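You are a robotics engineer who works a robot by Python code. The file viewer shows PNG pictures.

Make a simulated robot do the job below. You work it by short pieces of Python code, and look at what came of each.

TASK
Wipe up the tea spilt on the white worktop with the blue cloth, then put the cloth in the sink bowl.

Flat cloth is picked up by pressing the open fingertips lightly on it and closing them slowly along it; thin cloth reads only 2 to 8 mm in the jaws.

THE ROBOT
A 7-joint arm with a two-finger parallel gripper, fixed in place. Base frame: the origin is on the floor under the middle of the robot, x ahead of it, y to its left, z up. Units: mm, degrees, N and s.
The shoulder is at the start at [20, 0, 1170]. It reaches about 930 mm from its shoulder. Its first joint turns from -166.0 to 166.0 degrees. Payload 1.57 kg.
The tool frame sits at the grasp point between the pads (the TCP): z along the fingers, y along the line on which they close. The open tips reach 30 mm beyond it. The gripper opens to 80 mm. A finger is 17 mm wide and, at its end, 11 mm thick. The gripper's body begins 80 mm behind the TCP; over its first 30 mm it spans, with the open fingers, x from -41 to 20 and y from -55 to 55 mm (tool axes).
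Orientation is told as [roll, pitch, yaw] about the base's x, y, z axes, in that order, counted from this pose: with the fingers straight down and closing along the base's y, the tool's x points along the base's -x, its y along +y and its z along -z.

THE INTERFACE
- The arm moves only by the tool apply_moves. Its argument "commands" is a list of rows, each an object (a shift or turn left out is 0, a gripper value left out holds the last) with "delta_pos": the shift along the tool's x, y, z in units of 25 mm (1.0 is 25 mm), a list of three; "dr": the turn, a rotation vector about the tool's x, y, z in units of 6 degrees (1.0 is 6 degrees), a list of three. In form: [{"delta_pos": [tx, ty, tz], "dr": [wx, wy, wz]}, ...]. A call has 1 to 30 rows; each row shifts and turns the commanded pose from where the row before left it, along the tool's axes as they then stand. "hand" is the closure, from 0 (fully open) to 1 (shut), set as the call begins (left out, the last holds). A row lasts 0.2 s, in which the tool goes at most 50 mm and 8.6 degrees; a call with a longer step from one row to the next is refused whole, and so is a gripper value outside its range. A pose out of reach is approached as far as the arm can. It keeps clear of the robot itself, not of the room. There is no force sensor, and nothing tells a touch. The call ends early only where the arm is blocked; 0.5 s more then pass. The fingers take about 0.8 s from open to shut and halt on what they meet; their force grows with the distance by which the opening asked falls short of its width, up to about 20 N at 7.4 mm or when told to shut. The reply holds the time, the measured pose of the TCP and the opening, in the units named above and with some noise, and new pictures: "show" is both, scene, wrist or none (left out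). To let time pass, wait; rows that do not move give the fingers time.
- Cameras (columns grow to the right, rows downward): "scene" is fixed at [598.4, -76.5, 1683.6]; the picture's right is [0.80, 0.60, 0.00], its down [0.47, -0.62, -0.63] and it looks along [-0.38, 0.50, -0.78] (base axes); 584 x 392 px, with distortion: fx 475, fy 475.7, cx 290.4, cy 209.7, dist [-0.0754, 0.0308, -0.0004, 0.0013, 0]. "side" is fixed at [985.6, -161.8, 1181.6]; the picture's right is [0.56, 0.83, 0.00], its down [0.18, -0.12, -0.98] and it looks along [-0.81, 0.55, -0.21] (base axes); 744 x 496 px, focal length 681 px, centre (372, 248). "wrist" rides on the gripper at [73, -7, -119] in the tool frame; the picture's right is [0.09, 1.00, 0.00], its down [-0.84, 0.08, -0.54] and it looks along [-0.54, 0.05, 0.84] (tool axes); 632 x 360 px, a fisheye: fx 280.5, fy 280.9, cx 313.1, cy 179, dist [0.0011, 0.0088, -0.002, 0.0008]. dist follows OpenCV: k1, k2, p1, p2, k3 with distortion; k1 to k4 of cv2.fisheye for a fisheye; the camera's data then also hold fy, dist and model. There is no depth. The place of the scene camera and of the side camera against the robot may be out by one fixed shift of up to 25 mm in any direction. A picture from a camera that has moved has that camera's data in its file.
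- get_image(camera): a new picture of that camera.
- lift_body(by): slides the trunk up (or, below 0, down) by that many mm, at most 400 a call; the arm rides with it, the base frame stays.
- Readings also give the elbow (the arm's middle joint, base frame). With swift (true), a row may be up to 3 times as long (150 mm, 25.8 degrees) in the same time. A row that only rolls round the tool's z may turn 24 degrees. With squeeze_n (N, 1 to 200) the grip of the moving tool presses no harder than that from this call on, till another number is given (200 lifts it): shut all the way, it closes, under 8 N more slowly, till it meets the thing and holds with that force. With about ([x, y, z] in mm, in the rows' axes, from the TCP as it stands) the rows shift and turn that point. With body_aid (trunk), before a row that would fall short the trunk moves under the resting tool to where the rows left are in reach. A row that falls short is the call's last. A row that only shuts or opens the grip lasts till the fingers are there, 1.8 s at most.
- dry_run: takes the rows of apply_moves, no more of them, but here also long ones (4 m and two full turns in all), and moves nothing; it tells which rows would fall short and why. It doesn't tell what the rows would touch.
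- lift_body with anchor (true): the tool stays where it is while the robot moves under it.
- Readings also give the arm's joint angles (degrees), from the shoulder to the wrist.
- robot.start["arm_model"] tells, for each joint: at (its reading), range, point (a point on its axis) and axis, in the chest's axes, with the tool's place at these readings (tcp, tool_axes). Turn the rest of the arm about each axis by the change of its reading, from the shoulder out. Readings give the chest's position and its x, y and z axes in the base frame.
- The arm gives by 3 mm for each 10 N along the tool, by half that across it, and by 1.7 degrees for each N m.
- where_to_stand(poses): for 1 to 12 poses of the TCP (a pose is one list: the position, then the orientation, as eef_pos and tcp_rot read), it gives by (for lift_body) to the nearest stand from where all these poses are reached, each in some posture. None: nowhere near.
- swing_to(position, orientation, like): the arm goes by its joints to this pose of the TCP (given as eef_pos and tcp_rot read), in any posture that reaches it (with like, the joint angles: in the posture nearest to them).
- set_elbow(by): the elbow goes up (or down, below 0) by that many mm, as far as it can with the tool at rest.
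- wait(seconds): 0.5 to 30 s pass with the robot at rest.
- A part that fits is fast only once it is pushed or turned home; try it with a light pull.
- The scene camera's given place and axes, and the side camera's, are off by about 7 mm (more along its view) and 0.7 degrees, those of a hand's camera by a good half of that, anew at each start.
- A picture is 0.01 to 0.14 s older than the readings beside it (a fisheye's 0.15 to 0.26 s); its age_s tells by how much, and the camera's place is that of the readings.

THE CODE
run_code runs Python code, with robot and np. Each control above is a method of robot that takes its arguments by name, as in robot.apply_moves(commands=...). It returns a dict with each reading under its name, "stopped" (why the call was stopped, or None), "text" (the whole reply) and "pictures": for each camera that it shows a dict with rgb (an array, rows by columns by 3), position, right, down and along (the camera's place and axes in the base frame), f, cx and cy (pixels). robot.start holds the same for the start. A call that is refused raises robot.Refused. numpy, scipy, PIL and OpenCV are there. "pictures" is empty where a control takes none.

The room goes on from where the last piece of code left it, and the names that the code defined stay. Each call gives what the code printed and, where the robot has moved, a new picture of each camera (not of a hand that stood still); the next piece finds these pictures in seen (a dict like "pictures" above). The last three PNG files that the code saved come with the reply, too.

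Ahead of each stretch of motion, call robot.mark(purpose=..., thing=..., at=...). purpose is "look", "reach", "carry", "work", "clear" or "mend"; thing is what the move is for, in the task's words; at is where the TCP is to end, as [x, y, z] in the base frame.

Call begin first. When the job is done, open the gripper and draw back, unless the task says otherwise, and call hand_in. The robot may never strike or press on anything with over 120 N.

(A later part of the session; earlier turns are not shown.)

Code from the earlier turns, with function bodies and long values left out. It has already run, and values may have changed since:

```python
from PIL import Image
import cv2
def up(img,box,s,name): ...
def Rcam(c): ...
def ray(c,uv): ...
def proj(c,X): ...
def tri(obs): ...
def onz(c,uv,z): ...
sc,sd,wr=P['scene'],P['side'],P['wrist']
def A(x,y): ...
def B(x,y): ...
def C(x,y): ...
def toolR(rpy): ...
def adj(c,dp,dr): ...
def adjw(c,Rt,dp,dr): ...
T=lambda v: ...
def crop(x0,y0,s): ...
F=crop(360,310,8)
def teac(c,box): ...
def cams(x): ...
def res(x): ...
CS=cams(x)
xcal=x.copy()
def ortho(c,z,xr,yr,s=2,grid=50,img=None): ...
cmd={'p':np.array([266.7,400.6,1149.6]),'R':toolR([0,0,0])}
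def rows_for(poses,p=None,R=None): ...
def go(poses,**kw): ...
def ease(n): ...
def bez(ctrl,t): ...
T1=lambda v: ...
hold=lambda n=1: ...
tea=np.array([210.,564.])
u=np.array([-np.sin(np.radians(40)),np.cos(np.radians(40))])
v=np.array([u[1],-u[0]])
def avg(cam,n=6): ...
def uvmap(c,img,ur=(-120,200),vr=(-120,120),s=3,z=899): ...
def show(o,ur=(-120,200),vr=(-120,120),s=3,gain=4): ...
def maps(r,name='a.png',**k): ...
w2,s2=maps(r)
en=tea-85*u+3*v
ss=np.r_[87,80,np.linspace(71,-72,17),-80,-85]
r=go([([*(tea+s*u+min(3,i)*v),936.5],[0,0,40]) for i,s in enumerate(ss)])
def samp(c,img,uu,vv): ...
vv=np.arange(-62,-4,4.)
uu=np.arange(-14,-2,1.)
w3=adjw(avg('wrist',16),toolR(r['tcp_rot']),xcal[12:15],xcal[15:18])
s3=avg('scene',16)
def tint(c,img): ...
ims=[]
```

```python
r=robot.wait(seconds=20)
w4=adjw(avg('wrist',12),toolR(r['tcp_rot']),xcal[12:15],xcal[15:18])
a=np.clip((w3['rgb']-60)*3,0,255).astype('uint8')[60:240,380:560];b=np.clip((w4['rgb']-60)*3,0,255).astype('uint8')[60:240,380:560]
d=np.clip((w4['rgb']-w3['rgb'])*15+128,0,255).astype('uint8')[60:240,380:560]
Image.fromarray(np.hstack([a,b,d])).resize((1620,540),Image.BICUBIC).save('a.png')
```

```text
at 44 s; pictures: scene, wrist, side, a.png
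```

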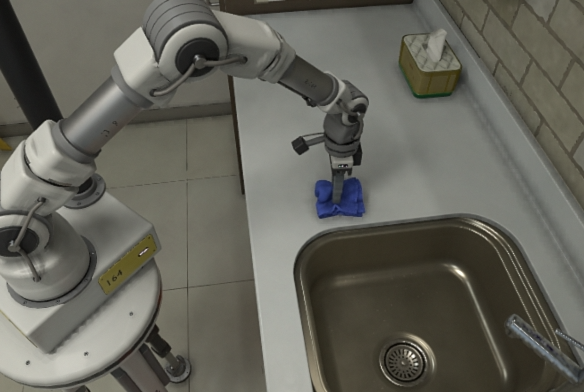

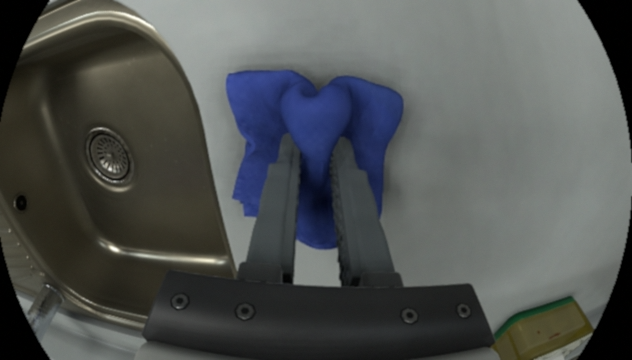

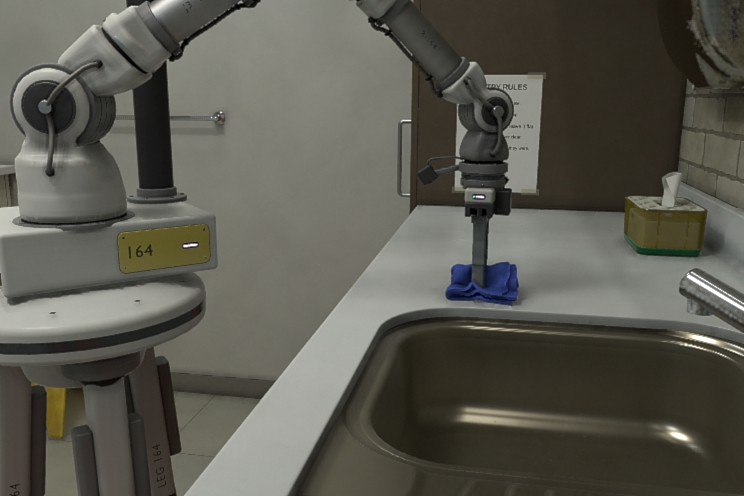

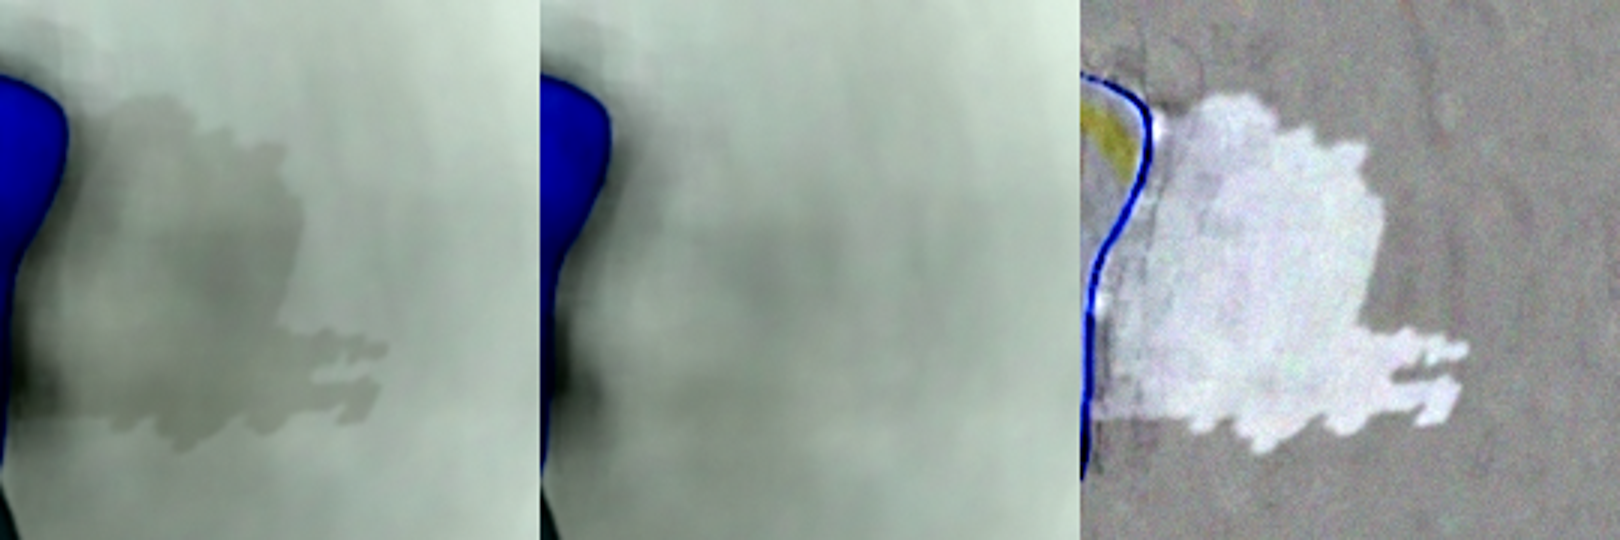

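```python
print('spout',tri([(CS['sc'],(514,322)),(CS['sd'],(692,280))]),tri([(CS['sc'],(580,372)),(CS['sd'],(742,308))]))
a=ortho(CS['sc'],742,(300,750),(150,600),1.6,img=np.clip(sc['rgb']*1.8,0,255).astype('uint8'))
b=ortho(w4,742,(300,750),(150,600),1.6,img=np.clip(w4['rgb']*1.8,0,255).astype('uint8'))
Image.fromarray(np.hstack([a,b])).save('a.png')
dp=np.array([470.,380.])
a0=cmd['p'].copy()
path=[(bez([a0,[a0[0],a0[1],1060],[380,440,1060],[*dp,1030],[*dp,900]],t),[0,0,40]) for t in ease(14)]
print(np.array([p for p,_ in path]).round(0))
print(robot.dry_run(commands=rows_for(path+[([*dp,790],[0,0,40])])[0])['text'])
```

```text
spout (array([ 668.6,  366.8, 1031. ]), [0.6, 0.6]) (array([ 753.5,  322.2, 1045. ]), [20.8, 20.8])
[[ 267.  501.  944.]
 [ 269.  500.  962.]
 [ 276.  496.  985.]
 [ 289.  488. 1008.]
 [ 312.  476. 1026.]
 [ 340.  459. 1035.]
 [ 373.  440. 1035.]
 [ 404.  421. 1025.]
 [ 431.  405. 1006.]
 [ 451.  392.  981.]
 [ 463.  385.  953.]
 [ 468.  381.  927.]
 [ 470.  380.  907.]
 [ 470.  380.  900.]]
every row is in reach
at 44 s; pictures: scene, wrist, side, a.png
```

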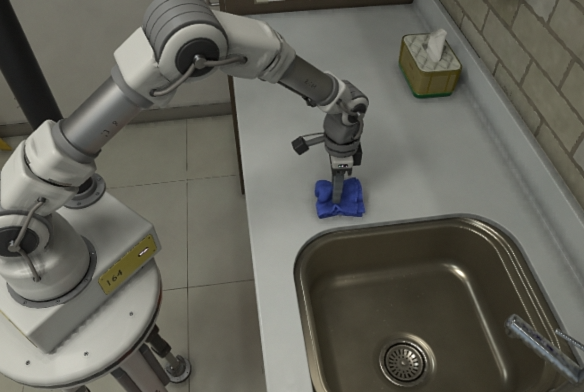

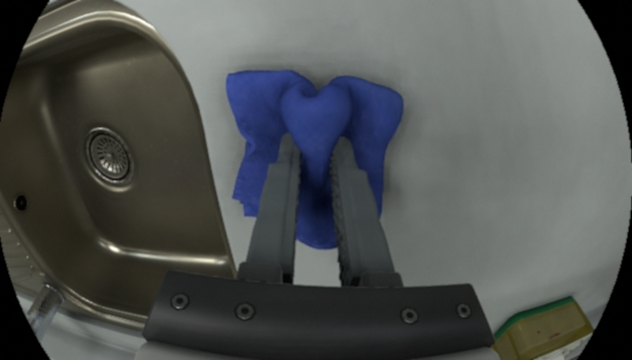

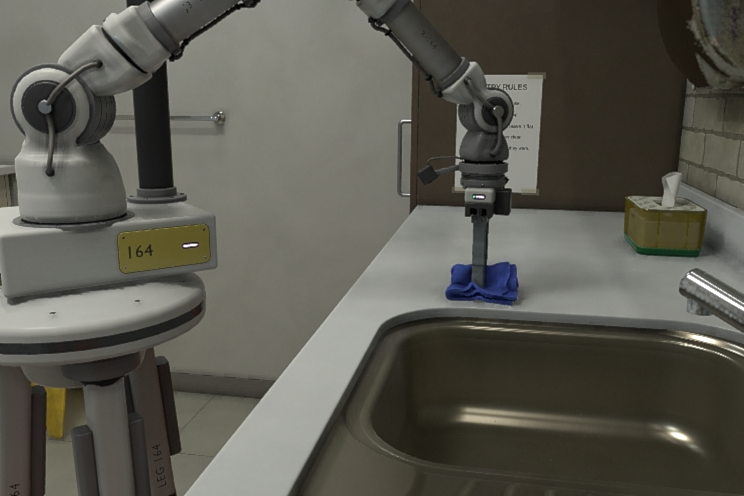

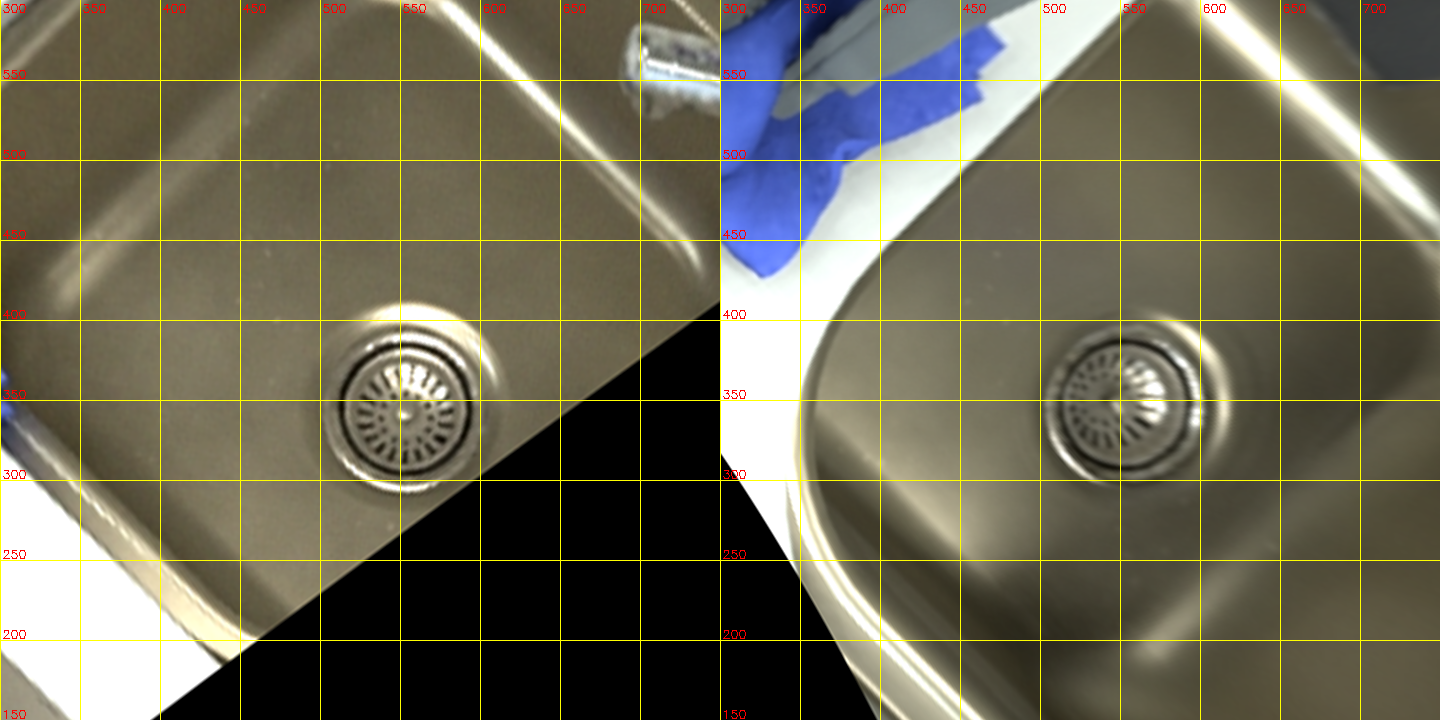

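```python
dp=np.array([462.,385.])
robot.mark(purpose='carry',thing='blue cloth into the sink bowl',at=[462,385,795])
a0=cmd['p'].copy()
r=go([(bez([a0,[a0[0],a0[1],1040],[380,435,1045],[455,389,1025],[460,386,980]],t),[0,0,40]) for t in ease(11)])
w5=adjw(avg('wrist'),toolR(r['tcp_rot']),xcal[12:15],xcal[15:18]);s5=avg('scene');d5=avg('side')
k=dict(ur=(-170,200),vr=(-110,110),s=2)
Image.fromarray(np.hstack([show(uvmap(c,im,**k),gain=3,**k) for c,im in((w5,w5['rgb']),(CS['sc'],s5['rgb']),(CS['sd'],d5['rgb']))])).save('a.png')
```

```text
t 46.2 cmd [460. 386. 980.] meas [460.5, 386.3, 979.9] [0.0, 0.0, 39.9] w 16.2 stopped None
at 46 s; pictures: scene, wrist, side, a.png
```

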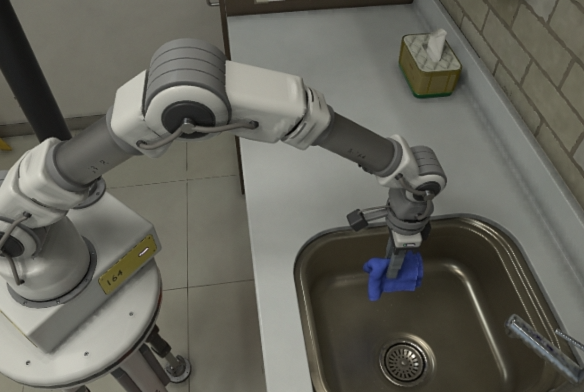

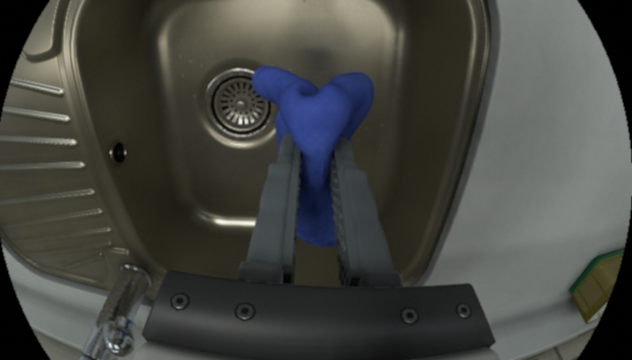

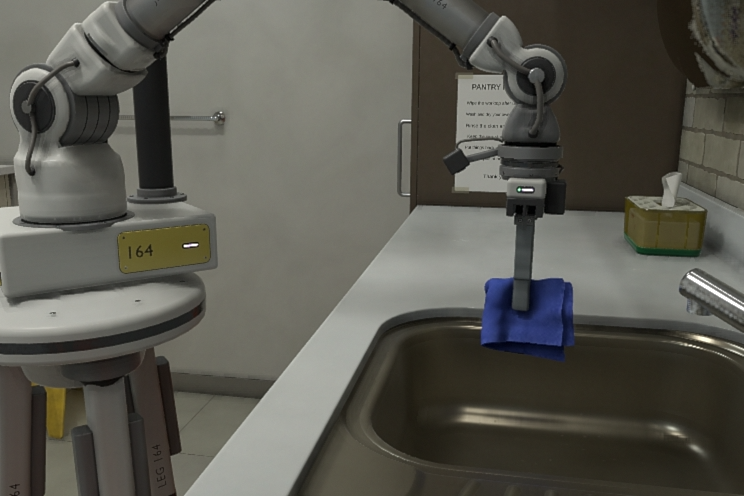

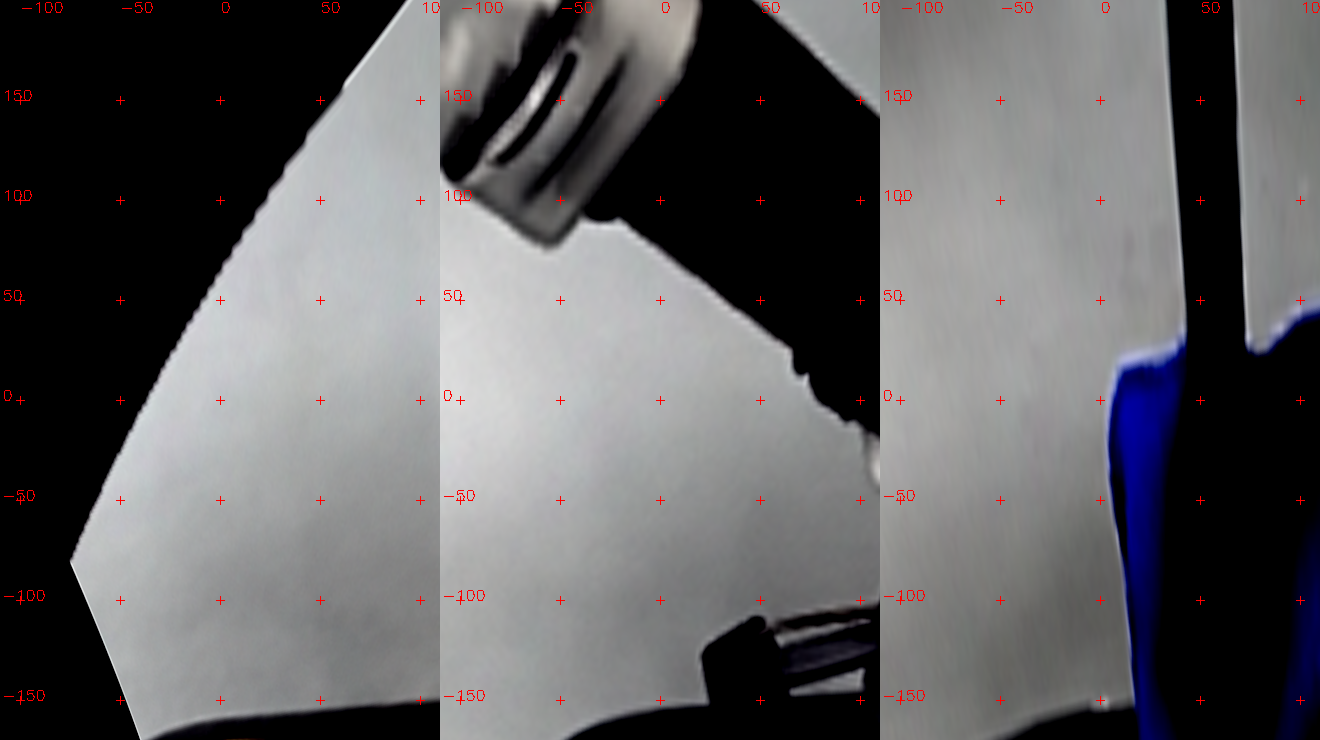

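```python
dr_=tri([(w5,(240,101)),(w4,(109,155.5)),(CS['sc'],F(358,417))]);print(dr_)
assert dr_[0][2]<752
a0=cmd['p'].copy()
r=go([(a0+(np.array([*dp,798])-a0)*t,[0,0,40]) for t in ease(9)])
```

```text
(array([553.7, 343.9, 738.3]), [3.9, 2.1, 2.2])
t 48.6 cmd [462. 385. 798.] meas [462.2, 385.5, 799.2] [0.0, 0.0, 39.9] w 16.2 stopped None
at 49 s; pictures: scene, wrist, side
```

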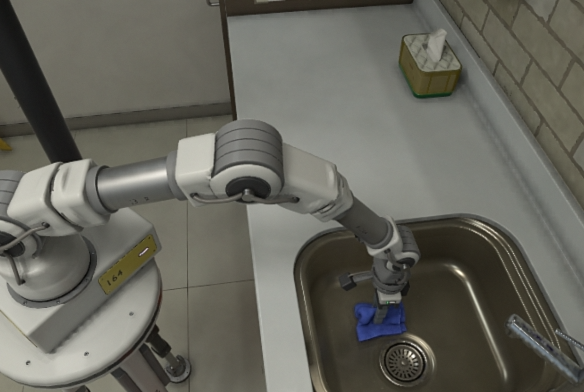

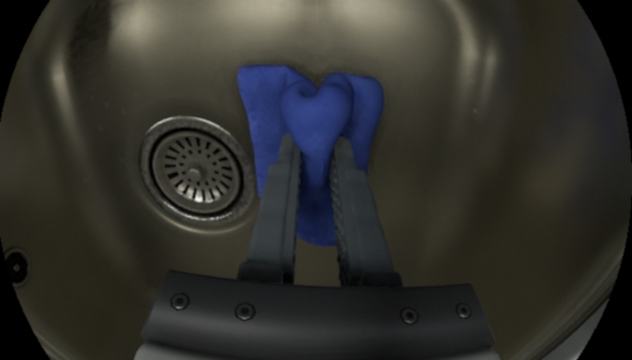

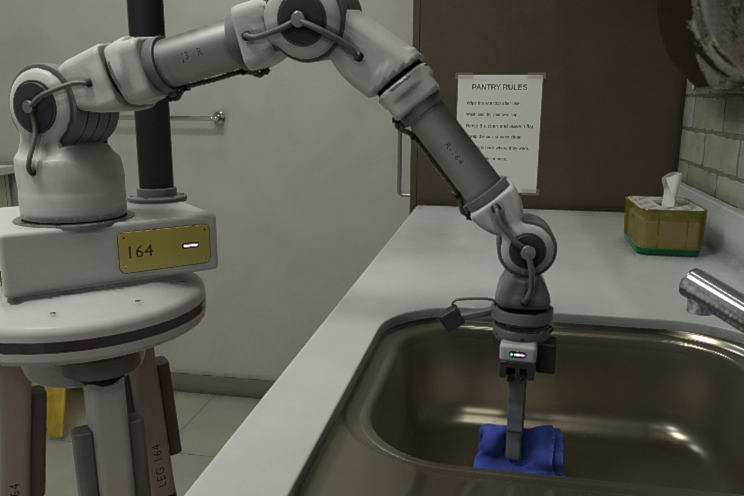

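```python
robot.mark(purpose='clear',thing='blue cloth',at=[440,375,1080])
a0=cmd['p'].copy()
r=go([(a0,[0,0,40])]*3+[(bez([a0,[*dp,950],[440,375,1080]],t),[0,0,40]) for t in ease(11)],hand=0)
s6=avg('scene');d6=avg('side')
k=dict(ur=(-170,200),vr=(-110,110),s=2)
Image.fromarray(np.hstack([show(uvmap(c,im,**k),gain=3,**k) for c,im in((CS['sc'],s6['rgb']),(CS['sd'],d6['rgb']))])).save('a.png')
```

```text
t 52.3 cmd [ 440.  375. 1080.] meas [439.9, 374.4, 1080.0] [0.0, 0.0, 39.9] w 80.1 stopped None
at 52 s; pictures: scene, wrist, side, a.png
```

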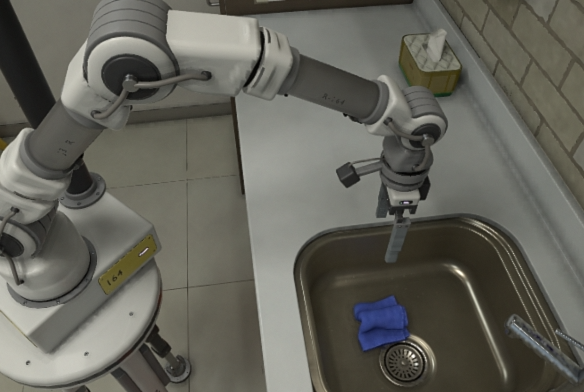

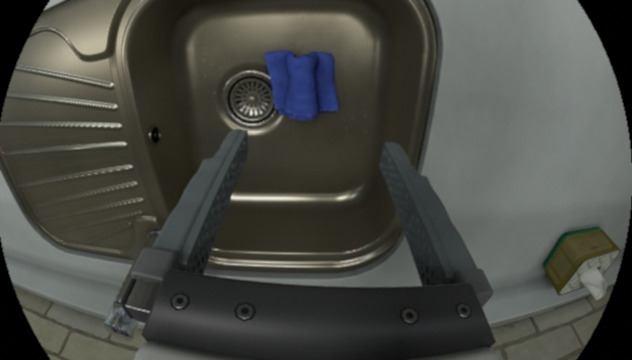

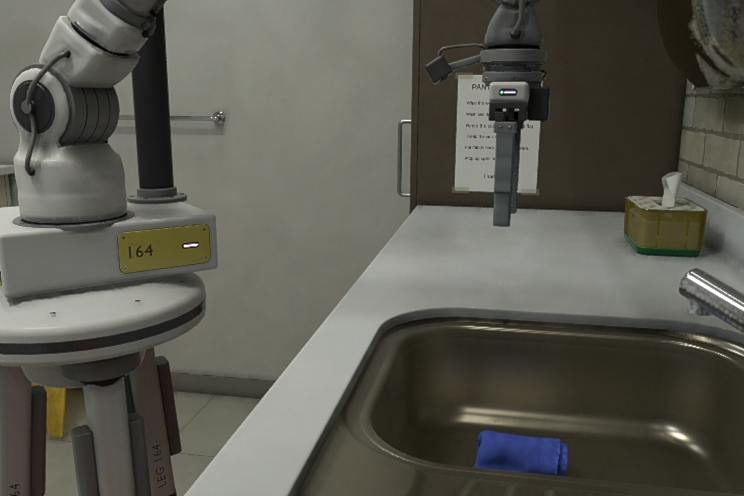

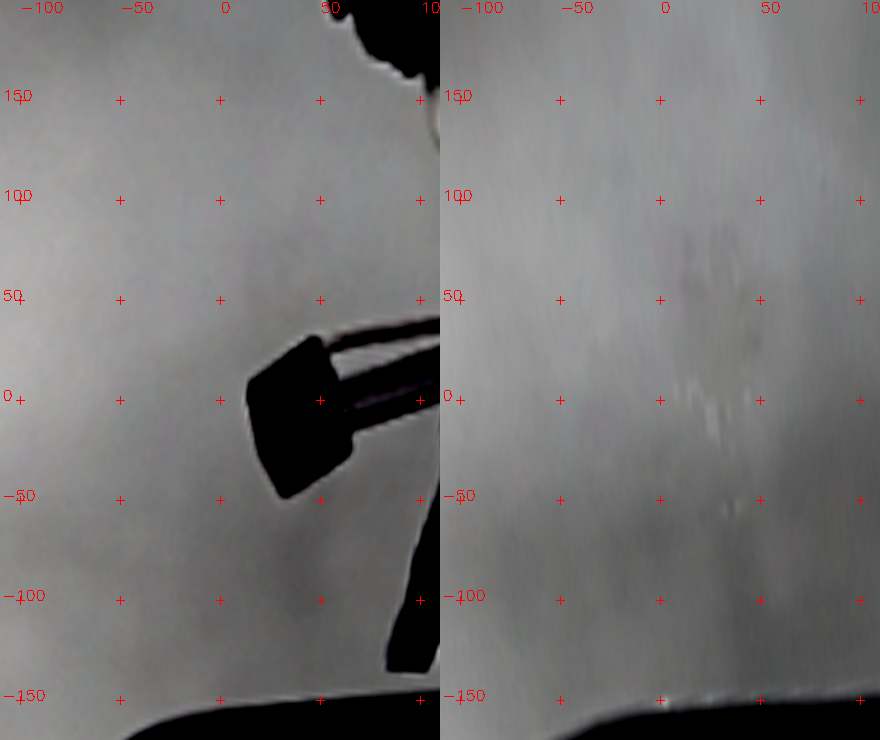

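```python
d6=avg('side',12);w6=adjw(avg('wrist',12),toolR(r['tcp_rot']),xcal[12:15],xcal[15:18])
up(d6['rgb'].astype('uint8'),(430,245,560,315),8,'a.png')
up(np.clip((d6['rgb']-110)*4,0,255).astype('uint8'),(430,245,560,315),8,'b.png')
Image.fromarray(show(uvmap(w6,w6['rgb'],**k),gain=4,**k)).save('c.png')
```

```text
at 52 s; pictures: a.png, b.png, c.png
```

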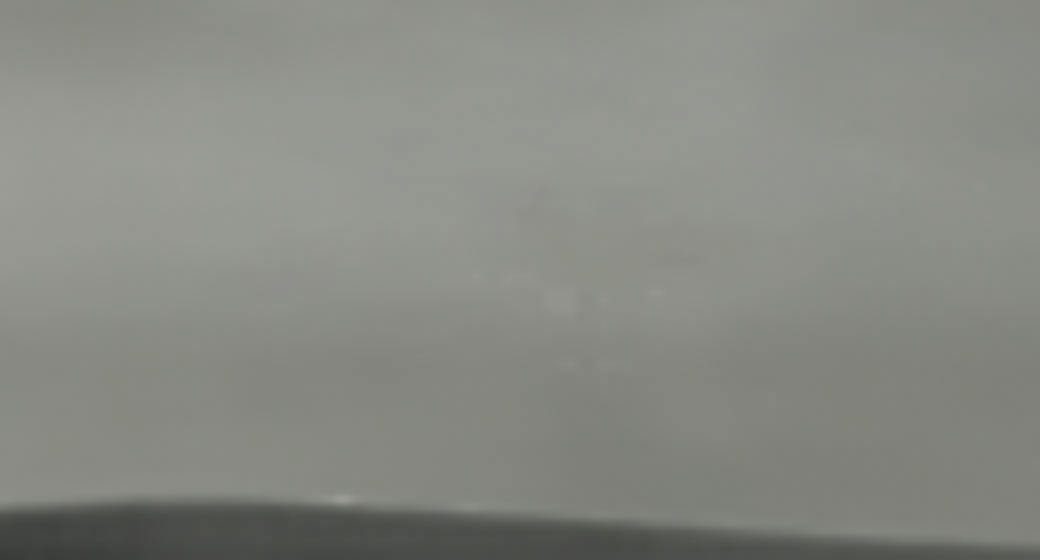

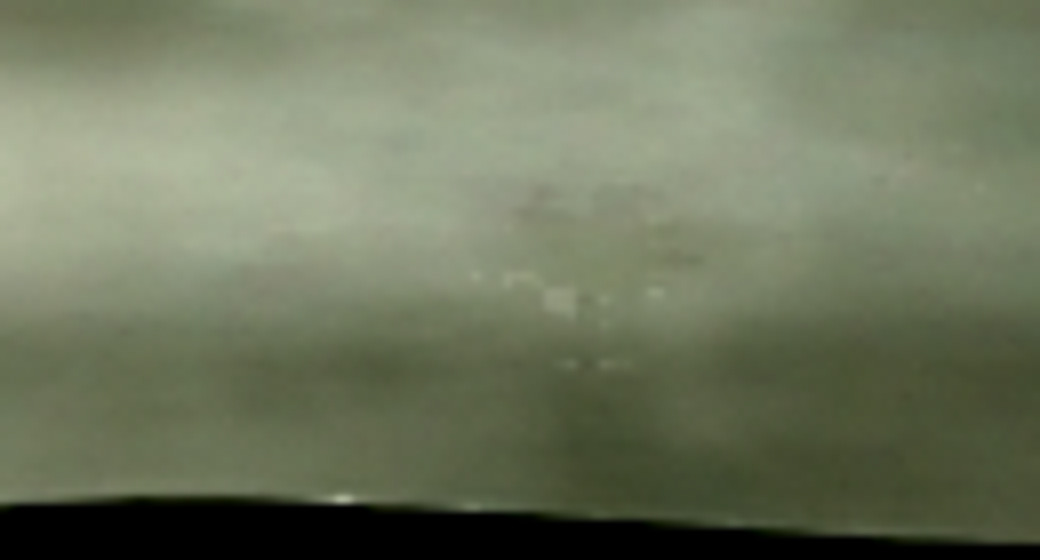

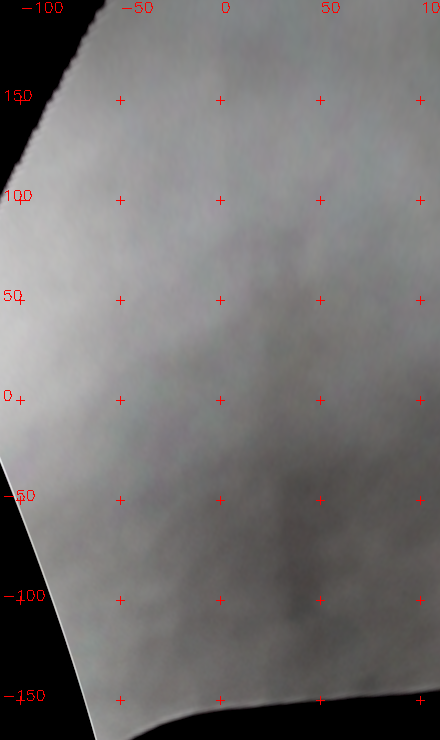

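```python
r=robot.wait(seconds=15)
d7=avg('side',12)
a=np.clip((d6['rgb']-110)*4,0,255).astype('uint8')[245:315,430:560];b=np.clip((d7['rgb']-110)*4,0,255).astype('uint8')[245:315,430:560]
Image.fromarray(np.vstack([a,b])).resize((910,980),Image.BICUBIC).save('a.png')
```

```text
at 67 s; pictures: scene, wrist, side, a.png
```

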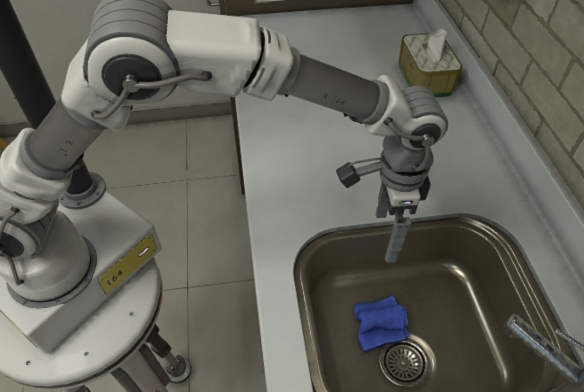

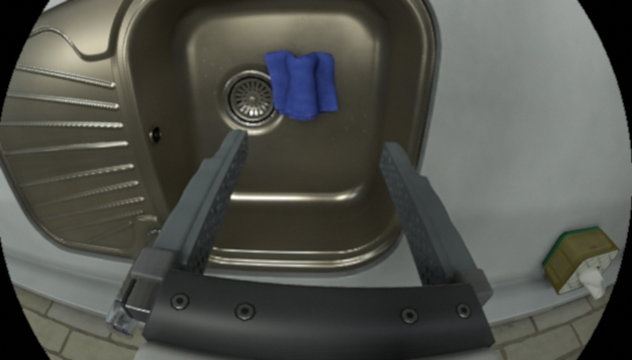

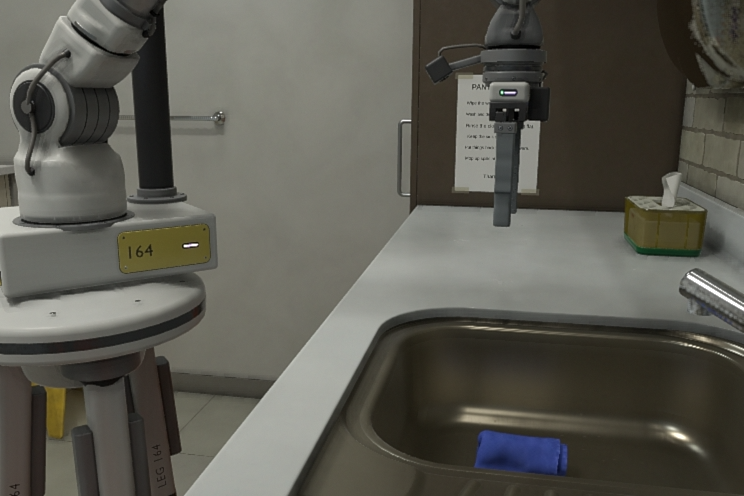

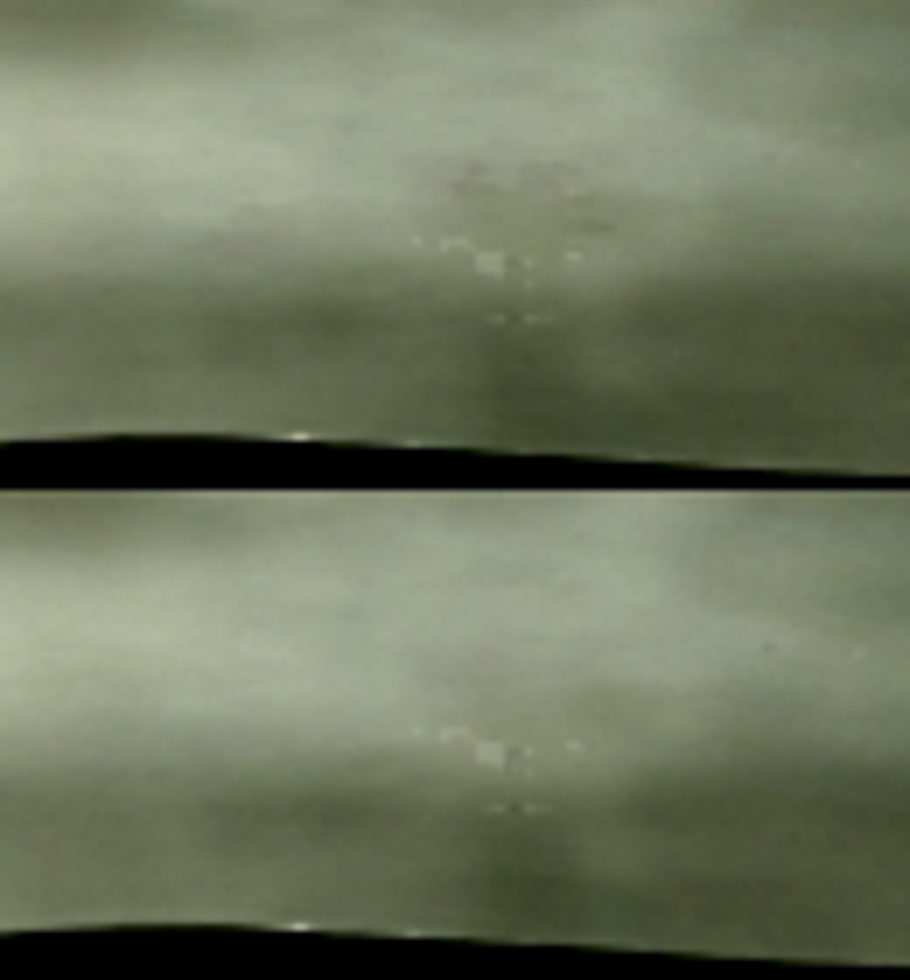

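Request:
hand_in()

```text
Handed in.
```

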